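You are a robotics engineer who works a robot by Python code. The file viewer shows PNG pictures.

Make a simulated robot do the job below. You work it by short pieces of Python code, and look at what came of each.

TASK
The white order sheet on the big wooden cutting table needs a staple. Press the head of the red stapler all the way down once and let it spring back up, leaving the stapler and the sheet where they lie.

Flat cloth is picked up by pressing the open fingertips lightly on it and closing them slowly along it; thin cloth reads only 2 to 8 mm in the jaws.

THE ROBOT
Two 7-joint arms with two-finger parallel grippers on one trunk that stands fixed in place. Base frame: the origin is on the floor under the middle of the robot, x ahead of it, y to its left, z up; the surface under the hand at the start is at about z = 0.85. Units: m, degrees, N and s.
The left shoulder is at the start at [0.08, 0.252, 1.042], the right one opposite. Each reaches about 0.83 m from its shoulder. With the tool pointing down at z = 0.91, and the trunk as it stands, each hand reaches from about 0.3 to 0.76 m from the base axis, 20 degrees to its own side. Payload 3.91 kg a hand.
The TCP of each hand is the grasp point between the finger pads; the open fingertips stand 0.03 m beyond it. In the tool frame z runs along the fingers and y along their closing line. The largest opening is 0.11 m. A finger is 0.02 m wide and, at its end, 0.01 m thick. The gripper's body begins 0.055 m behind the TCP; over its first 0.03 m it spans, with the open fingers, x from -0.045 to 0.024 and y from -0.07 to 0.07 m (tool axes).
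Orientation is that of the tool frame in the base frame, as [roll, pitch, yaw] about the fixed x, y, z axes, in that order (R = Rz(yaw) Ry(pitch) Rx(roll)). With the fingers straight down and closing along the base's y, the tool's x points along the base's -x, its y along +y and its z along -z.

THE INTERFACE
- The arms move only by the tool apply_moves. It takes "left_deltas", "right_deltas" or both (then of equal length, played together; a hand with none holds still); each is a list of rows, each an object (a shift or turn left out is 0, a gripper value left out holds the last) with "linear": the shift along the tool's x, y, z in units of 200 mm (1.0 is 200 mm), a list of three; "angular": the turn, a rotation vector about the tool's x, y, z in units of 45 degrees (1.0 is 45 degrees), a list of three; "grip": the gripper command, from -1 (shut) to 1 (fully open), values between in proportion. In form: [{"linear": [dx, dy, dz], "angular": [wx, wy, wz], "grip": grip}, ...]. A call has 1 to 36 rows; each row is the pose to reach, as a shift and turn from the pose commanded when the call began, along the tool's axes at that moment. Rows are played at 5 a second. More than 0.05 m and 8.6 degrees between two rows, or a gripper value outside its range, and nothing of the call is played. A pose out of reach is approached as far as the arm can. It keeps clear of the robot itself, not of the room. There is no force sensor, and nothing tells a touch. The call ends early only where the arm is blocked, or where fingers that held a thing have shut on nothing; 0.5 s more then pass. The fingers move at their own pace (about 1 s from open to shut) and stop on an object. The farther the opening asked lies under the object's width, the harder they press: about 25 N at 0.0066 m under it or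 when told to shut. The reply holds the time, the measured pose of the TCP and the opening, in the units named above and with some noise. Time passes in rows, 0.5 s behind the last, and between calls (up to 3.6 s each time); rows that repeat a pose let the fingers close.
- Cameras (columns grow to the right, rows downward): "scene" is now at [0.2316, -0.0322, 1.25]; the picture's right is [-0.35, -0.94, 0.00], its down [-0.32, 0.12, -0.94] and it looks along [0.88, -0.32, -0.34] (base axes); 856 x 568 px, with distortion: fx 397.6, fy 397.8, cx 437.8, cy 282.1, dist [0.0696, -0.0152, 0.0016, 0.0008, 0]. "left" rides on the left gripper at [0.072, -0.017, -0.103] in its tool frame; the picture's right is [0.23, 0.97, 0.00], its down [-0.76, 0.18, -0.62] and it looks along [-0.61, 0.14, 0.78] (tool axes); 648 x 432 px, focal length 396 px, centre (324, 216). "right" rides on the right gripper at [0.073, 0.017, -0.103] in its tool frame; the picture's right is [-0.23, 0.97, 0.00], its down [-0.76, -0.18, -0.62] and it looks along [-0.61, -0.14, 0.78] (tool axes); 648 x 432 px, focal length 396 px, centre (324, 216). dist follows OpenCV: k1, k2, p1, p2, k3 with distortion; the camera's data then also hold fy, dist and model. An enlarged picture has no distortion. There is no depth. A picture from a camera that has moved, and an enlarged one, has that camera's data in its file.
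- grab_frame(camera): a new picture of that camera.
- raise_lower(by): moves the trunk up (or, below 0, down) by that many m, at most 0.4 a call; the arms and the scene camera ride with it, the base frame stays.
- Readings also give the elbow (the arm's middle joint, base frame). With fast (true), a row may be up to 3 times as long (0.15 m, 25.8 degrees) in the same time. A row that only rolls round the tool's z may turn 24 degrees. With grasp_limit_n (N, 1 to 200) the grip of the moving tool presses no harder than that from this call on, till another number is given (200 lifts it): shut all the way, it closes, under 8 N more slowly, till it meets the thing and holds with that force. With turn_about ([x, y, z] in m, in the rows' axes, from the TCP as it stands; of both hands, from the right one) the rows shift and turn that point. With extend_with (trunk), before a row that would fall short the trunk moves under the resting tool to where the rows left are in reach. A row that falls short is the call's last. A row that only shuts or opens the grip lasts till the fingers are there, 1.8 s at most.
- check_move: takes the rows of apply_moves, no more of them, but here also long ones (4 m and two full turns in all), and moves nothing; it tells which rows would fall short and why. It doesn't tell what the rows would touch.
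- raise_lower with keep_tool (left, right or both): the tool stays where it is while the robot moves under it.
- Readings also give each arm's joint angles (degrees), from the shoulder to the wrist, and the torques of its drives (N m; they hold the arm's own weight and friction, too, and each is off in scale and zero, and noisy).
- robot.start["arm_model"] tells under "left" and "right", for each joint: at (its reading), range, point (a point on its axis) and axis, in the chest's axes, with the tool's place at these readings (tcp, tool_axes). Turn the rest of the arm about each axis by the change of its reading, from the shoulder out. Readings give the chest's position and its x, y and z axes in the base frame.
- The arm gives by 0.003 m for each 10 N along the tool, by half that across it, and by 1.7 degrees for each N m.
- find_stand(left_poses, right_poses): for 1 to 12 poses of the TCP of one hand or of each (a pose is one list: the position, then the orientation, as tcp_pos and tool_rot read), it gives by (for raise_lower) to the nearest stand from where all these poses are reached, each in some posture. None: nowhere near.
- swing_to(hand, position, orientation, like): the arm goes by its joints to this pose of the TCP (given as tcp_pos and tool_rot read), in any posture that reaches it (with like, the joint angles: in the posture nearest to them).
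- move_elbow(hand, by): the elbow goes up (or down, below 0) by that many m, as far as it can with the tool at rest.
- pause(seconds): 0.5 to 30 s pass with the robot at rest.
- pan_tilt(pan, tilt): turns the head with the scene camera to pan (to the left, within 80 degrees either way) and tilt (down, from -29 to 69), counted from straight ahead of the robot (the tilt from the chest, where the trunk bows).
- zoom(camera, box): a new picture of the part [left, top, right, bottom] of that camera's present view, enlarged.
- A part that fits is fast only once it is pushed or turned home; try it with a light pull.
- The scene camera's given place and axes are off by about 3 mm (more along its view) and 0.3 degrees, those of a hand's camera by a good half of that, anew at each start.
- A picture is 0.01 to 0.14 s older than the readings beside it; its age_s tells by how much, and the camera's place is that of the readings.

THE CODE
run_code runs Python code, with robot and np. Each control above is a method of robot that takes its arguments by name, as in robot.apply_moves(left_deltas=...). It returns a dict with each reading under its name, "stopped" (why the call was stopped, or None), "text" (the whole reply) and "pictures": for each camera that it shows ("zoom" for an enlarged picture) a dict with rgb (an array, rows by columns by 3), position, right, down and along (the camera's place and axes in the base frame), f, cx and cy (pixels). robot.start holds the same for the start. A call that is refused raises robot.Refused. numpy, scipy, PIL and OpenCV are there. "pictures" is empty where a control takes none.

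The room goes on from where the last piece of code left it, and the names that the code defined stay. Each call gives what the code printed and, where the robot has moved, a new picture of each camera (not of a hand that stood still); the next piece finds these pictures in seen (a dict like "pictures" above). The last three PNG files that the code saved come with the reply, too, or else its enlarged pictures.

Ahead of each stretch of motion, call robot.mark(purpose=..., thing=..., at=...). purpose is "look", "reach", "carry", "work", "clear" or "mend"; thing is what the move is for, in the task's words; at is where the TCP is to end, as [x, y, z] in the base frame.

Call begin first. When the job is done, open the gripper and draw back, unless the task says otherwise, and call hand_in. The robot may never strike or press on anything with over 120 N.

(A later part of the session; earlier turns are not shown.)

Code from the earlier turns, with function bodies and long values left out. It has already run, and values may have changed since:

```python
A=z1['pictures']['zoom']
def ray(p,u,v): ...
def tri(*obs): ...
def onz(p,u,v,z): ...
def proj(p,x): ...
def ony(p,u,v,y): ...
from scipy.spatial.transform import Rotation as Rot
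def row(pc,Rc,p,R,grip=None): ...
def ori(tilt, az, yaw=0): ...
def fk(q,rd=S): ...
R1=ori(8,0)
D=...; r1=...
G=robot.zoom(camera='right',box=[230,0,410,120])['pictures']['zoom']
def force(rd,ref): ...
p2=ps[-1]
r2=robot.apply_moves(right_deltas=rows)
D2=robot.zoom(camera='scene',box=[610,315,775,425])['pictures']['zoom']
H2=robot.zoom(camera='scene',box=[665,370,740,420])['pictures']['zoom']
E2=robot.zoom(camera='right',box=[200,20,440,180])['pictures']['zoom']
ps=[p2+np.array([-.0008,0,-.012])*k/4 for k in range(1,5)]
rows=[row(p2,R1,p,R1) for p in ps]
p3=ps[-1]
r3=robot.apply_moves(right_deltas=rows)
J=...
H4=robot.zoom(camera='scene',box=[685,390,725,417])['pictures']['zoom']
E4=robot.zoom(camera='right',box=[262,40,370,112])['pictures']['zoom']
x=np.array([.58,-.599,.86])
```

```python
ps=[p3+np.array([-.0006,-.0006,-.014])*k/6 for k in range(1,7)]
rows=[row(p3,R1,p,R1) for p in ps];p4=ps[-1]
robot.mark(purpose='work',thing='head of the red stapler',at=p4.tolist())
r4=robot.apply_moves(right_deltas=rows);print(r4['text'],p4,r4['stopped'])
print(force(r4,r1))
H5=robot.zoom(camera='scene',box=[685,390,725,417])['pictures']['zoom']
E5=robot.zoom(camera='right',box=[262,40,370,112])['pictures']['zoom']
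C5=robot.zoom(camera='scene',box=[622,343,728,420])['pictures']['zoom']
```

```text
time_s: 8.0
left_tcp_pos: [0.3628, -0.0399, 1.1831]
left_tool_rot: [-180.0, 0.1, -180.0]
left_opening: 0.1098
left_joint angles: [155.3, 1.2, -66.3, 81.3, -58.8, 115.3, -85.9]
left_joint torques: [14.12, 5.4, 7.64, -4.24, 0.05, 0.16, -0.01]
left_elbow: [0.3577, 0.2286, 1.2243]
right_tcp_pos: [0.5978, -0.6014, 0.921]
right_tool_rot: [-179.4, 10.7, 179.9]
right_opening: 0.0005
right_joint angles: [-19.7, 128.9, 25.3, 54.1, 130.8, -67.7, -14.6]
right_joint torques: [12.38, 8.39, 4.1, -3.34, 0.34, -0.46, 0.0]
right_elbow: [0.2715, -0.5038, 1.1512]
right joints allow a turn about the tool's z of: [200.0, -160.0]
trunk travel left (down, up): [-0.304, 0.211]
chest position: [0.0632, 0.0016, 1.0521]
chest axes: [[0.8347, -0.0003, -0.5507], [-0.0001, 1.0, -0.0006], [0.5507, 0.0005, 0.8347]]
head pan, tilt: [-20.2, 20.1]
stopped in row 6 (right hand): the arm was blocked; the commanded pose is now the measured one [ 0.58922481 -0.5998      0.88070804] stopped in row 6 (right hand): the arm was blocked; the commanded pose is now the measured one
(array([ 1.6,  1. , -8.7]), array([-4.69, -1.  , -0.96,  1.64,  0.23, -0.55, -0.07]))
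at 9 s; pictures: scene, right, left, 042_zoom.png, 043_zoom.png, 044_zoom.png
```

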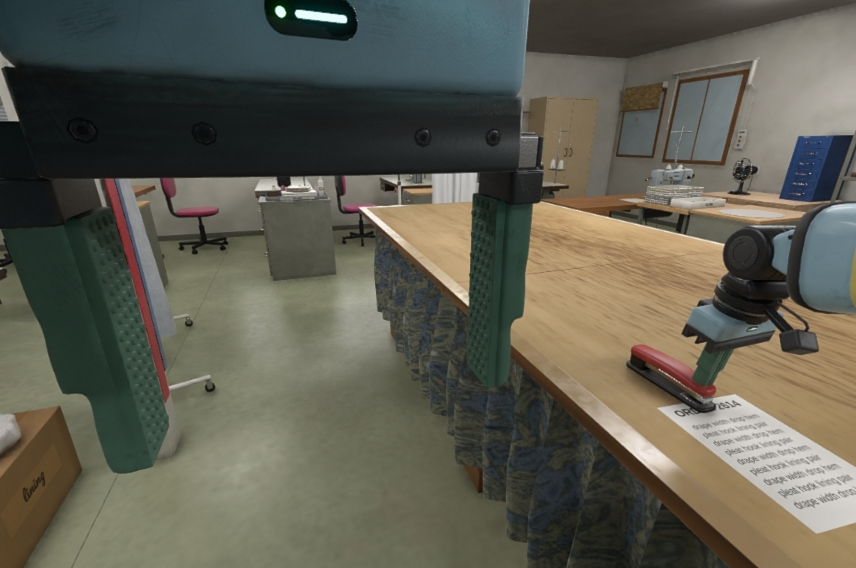

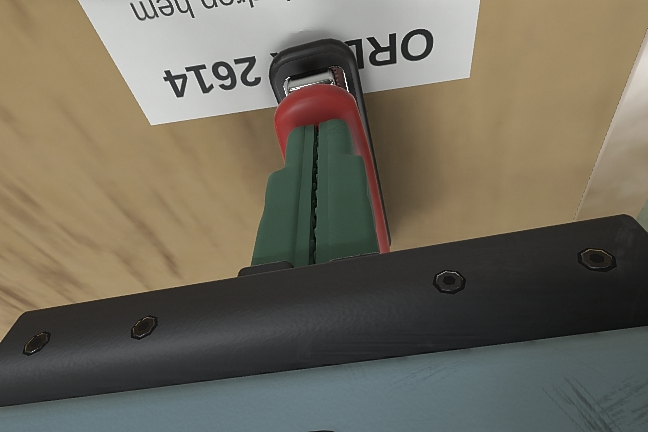

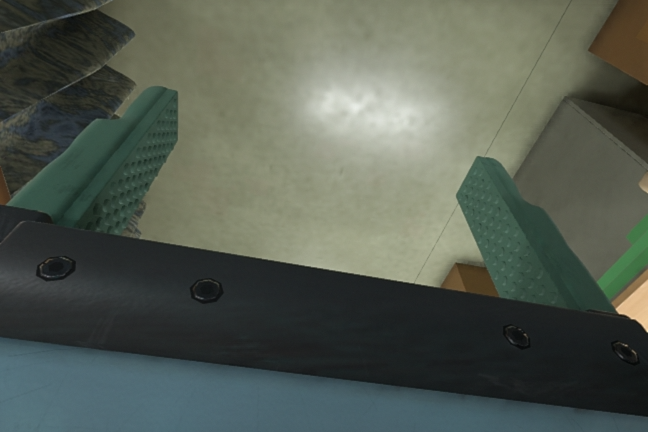

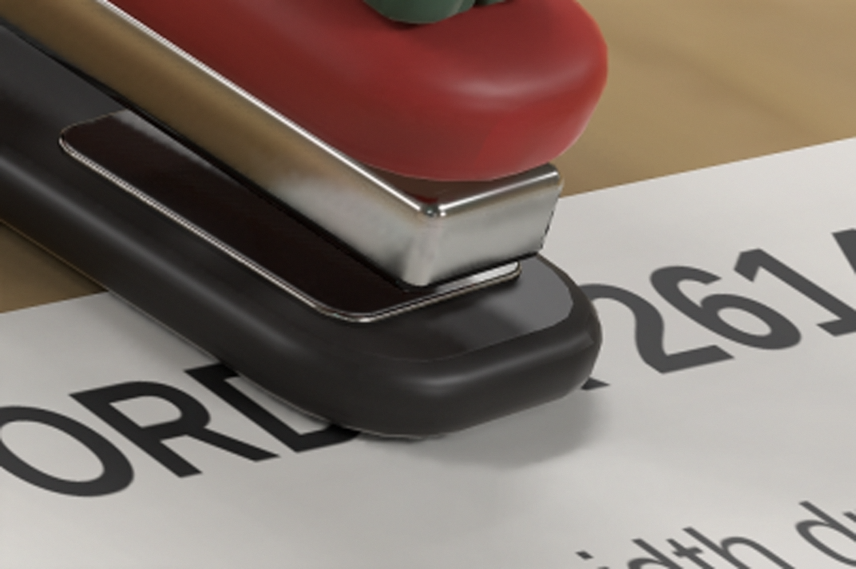

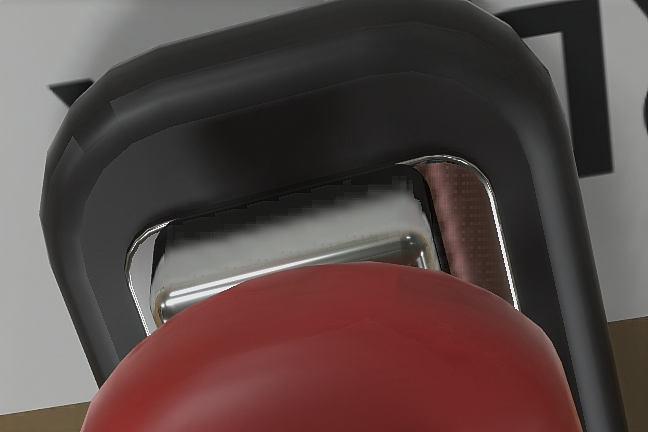

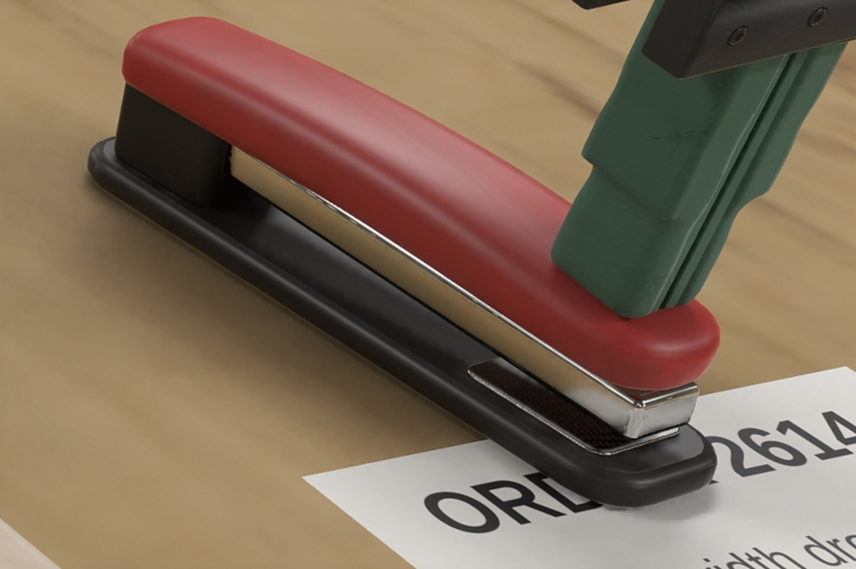

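```python
pc=np.array(r4['right_tcp_pos']);Rc=Rot.from_euler('xyz',r4['right_tool_rot'],degrees=True)
offs=[(0,0,.004,-1),(.001,0,.011,-1),(.0022,0,.019,-1),(.003,0,.029,-1),(.002,0,.044,-1),(-.005,.003,.064,-.7),(-.020,.010,.086,-.3),(-.042,.021,.106,.1),(-.066,.033,.121,.5),(-.085,.042,.130,.9),(-.094,.047,.134,1)]
rows=[row(pc,Rc,pc+np.array(o[:3]),Rc,o[3]) for o in offs]
p5=pc+np.array(offs[-1][:3])
c=robot.check_move(right_deltas=rows);print(c['text'])
if 'every row is in reach' in c['text']:
    robot.mark(purpose='clear',thing='head of the red stapler',at=p5.tolist())
    r5=robot.apply_moves(right_deltas=rows);print(r5['text'])
    A6=robot.zoom(camera='scene',box=[610,325,760,425])['pictures']['zoom']
    print(A6['position'],A6['along'])
```

```text
every row is in reach
time_s: 11.9
left_tcp_pos: [0.3637, -0.0401, 1.1821]
left_tool_rot: [-180.0, 0.1, -180.0]
left_opening: 0.1098
left_joint angles: [155.1, 1.3, -66.4, 81.5, -58.9, 115.1, -85.8]
left_joint torques: [14.1, 5.11, 6.98, -3.95, -0.01, 0.03, -0.02]
left_elbow: [0.3579, 0.232, 1.2281]
right_tcp_pos: [0.5015, -0.5534, 1.0507]
right_tool_rot: [-179.3, 10.2, 179.8]
right_opening: 0.11
right_joint angles: [17.2, 123.1, 14.9, 80.7, 121.2, -81.1, 0.4]
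right_joint torques: [10.56, 14.89, 7.88, -4.47, 0.16, -0.02, 0.02]
right_elbow: [0.1604, -0.5271, 1.2149]
right joints allow a turn about the tool's z of: [190.0, -170.0]
trunk travel left (down, up): [-0.304, 0.211]
chest position: [0.0632, 0.0001, 1.0539]
chest axes: [[0.8347, 0.0, -0.5507], [0.0, 1.0, 0.0], [0.5507, 0.0, 0.8347]]
head pan, tilt: [-20.2, 20.1]
[ 0.2316 -0.0322  1.2502] [ 0.8814 -0.325  -0.3429]
at 12 s; pictures: scene, right, 048_zoom.png
```

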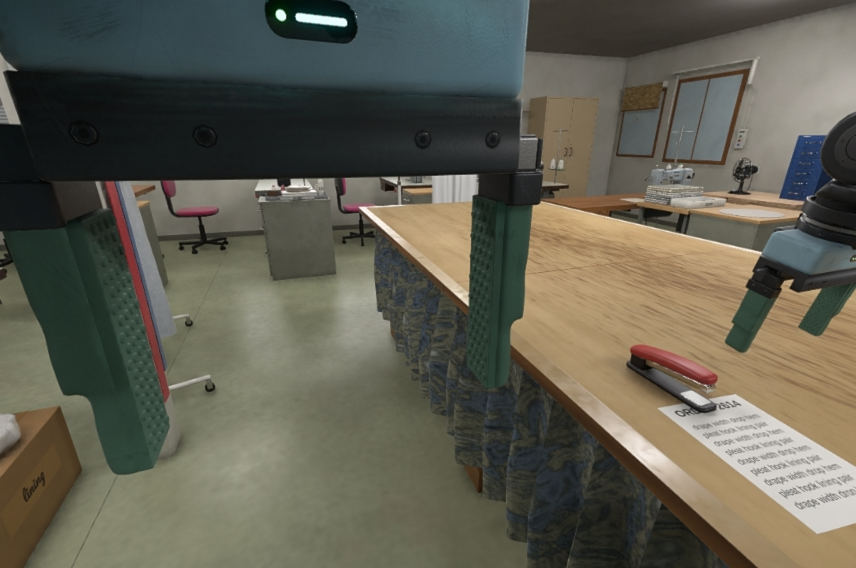

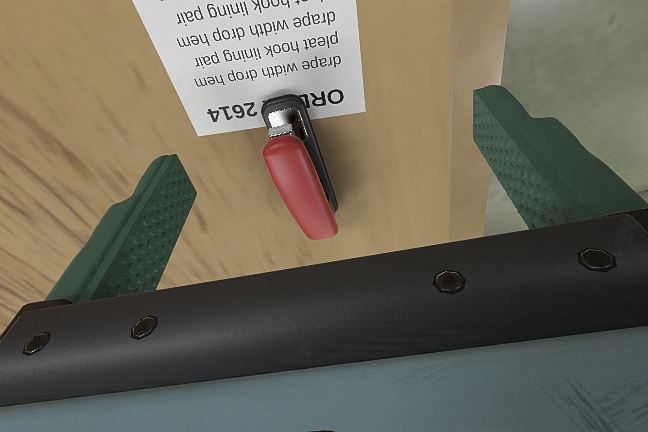

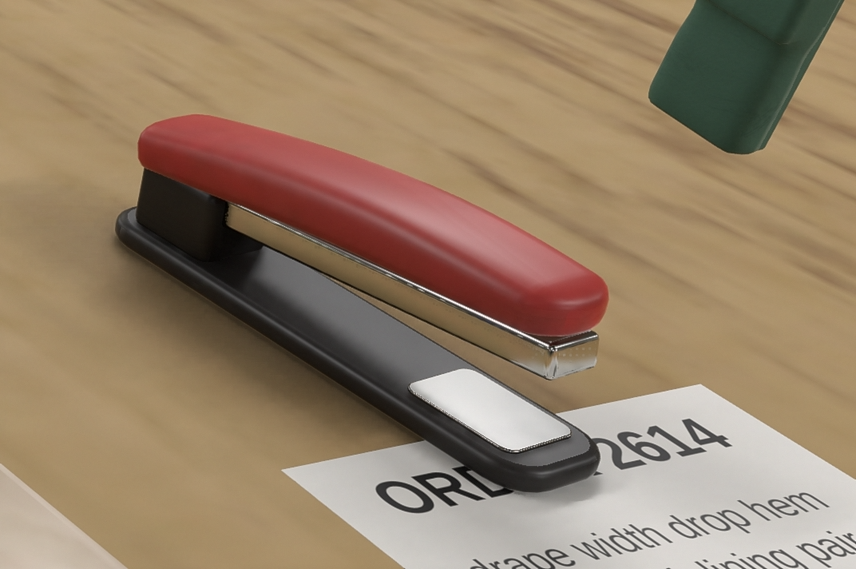

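```python
print('sheet',onz(A6,282,470,.849)-onz(A,282,474,.849),onz(A6,701,384,.849)-onz(A,708,391,.849))
print('stapler',onz(A6,408,387,.858)-onz(A,414,396,.858),onz(A6,116,230,.853)-onz(A,123,235,.853))
print('nose height',ony(A6,550,380,-.5925),ony(A,557,390,-.590))
```

```text
sheet [ 0.0015 -0.0018  0.    ] [ 0.0033 -0.0018  0.    ]
stapler [ 0.0039 -0.0024  0.    ] [ 0.0034 -0.0005  0.    ]
nose height [ 0.5825 -0.5925  0.8826] [ 0.5785 -0.59    0.8824]
at 12 s; pictures: none, as the robot has not moved
```

Request:
hand_in()

```text
Handed in.
```

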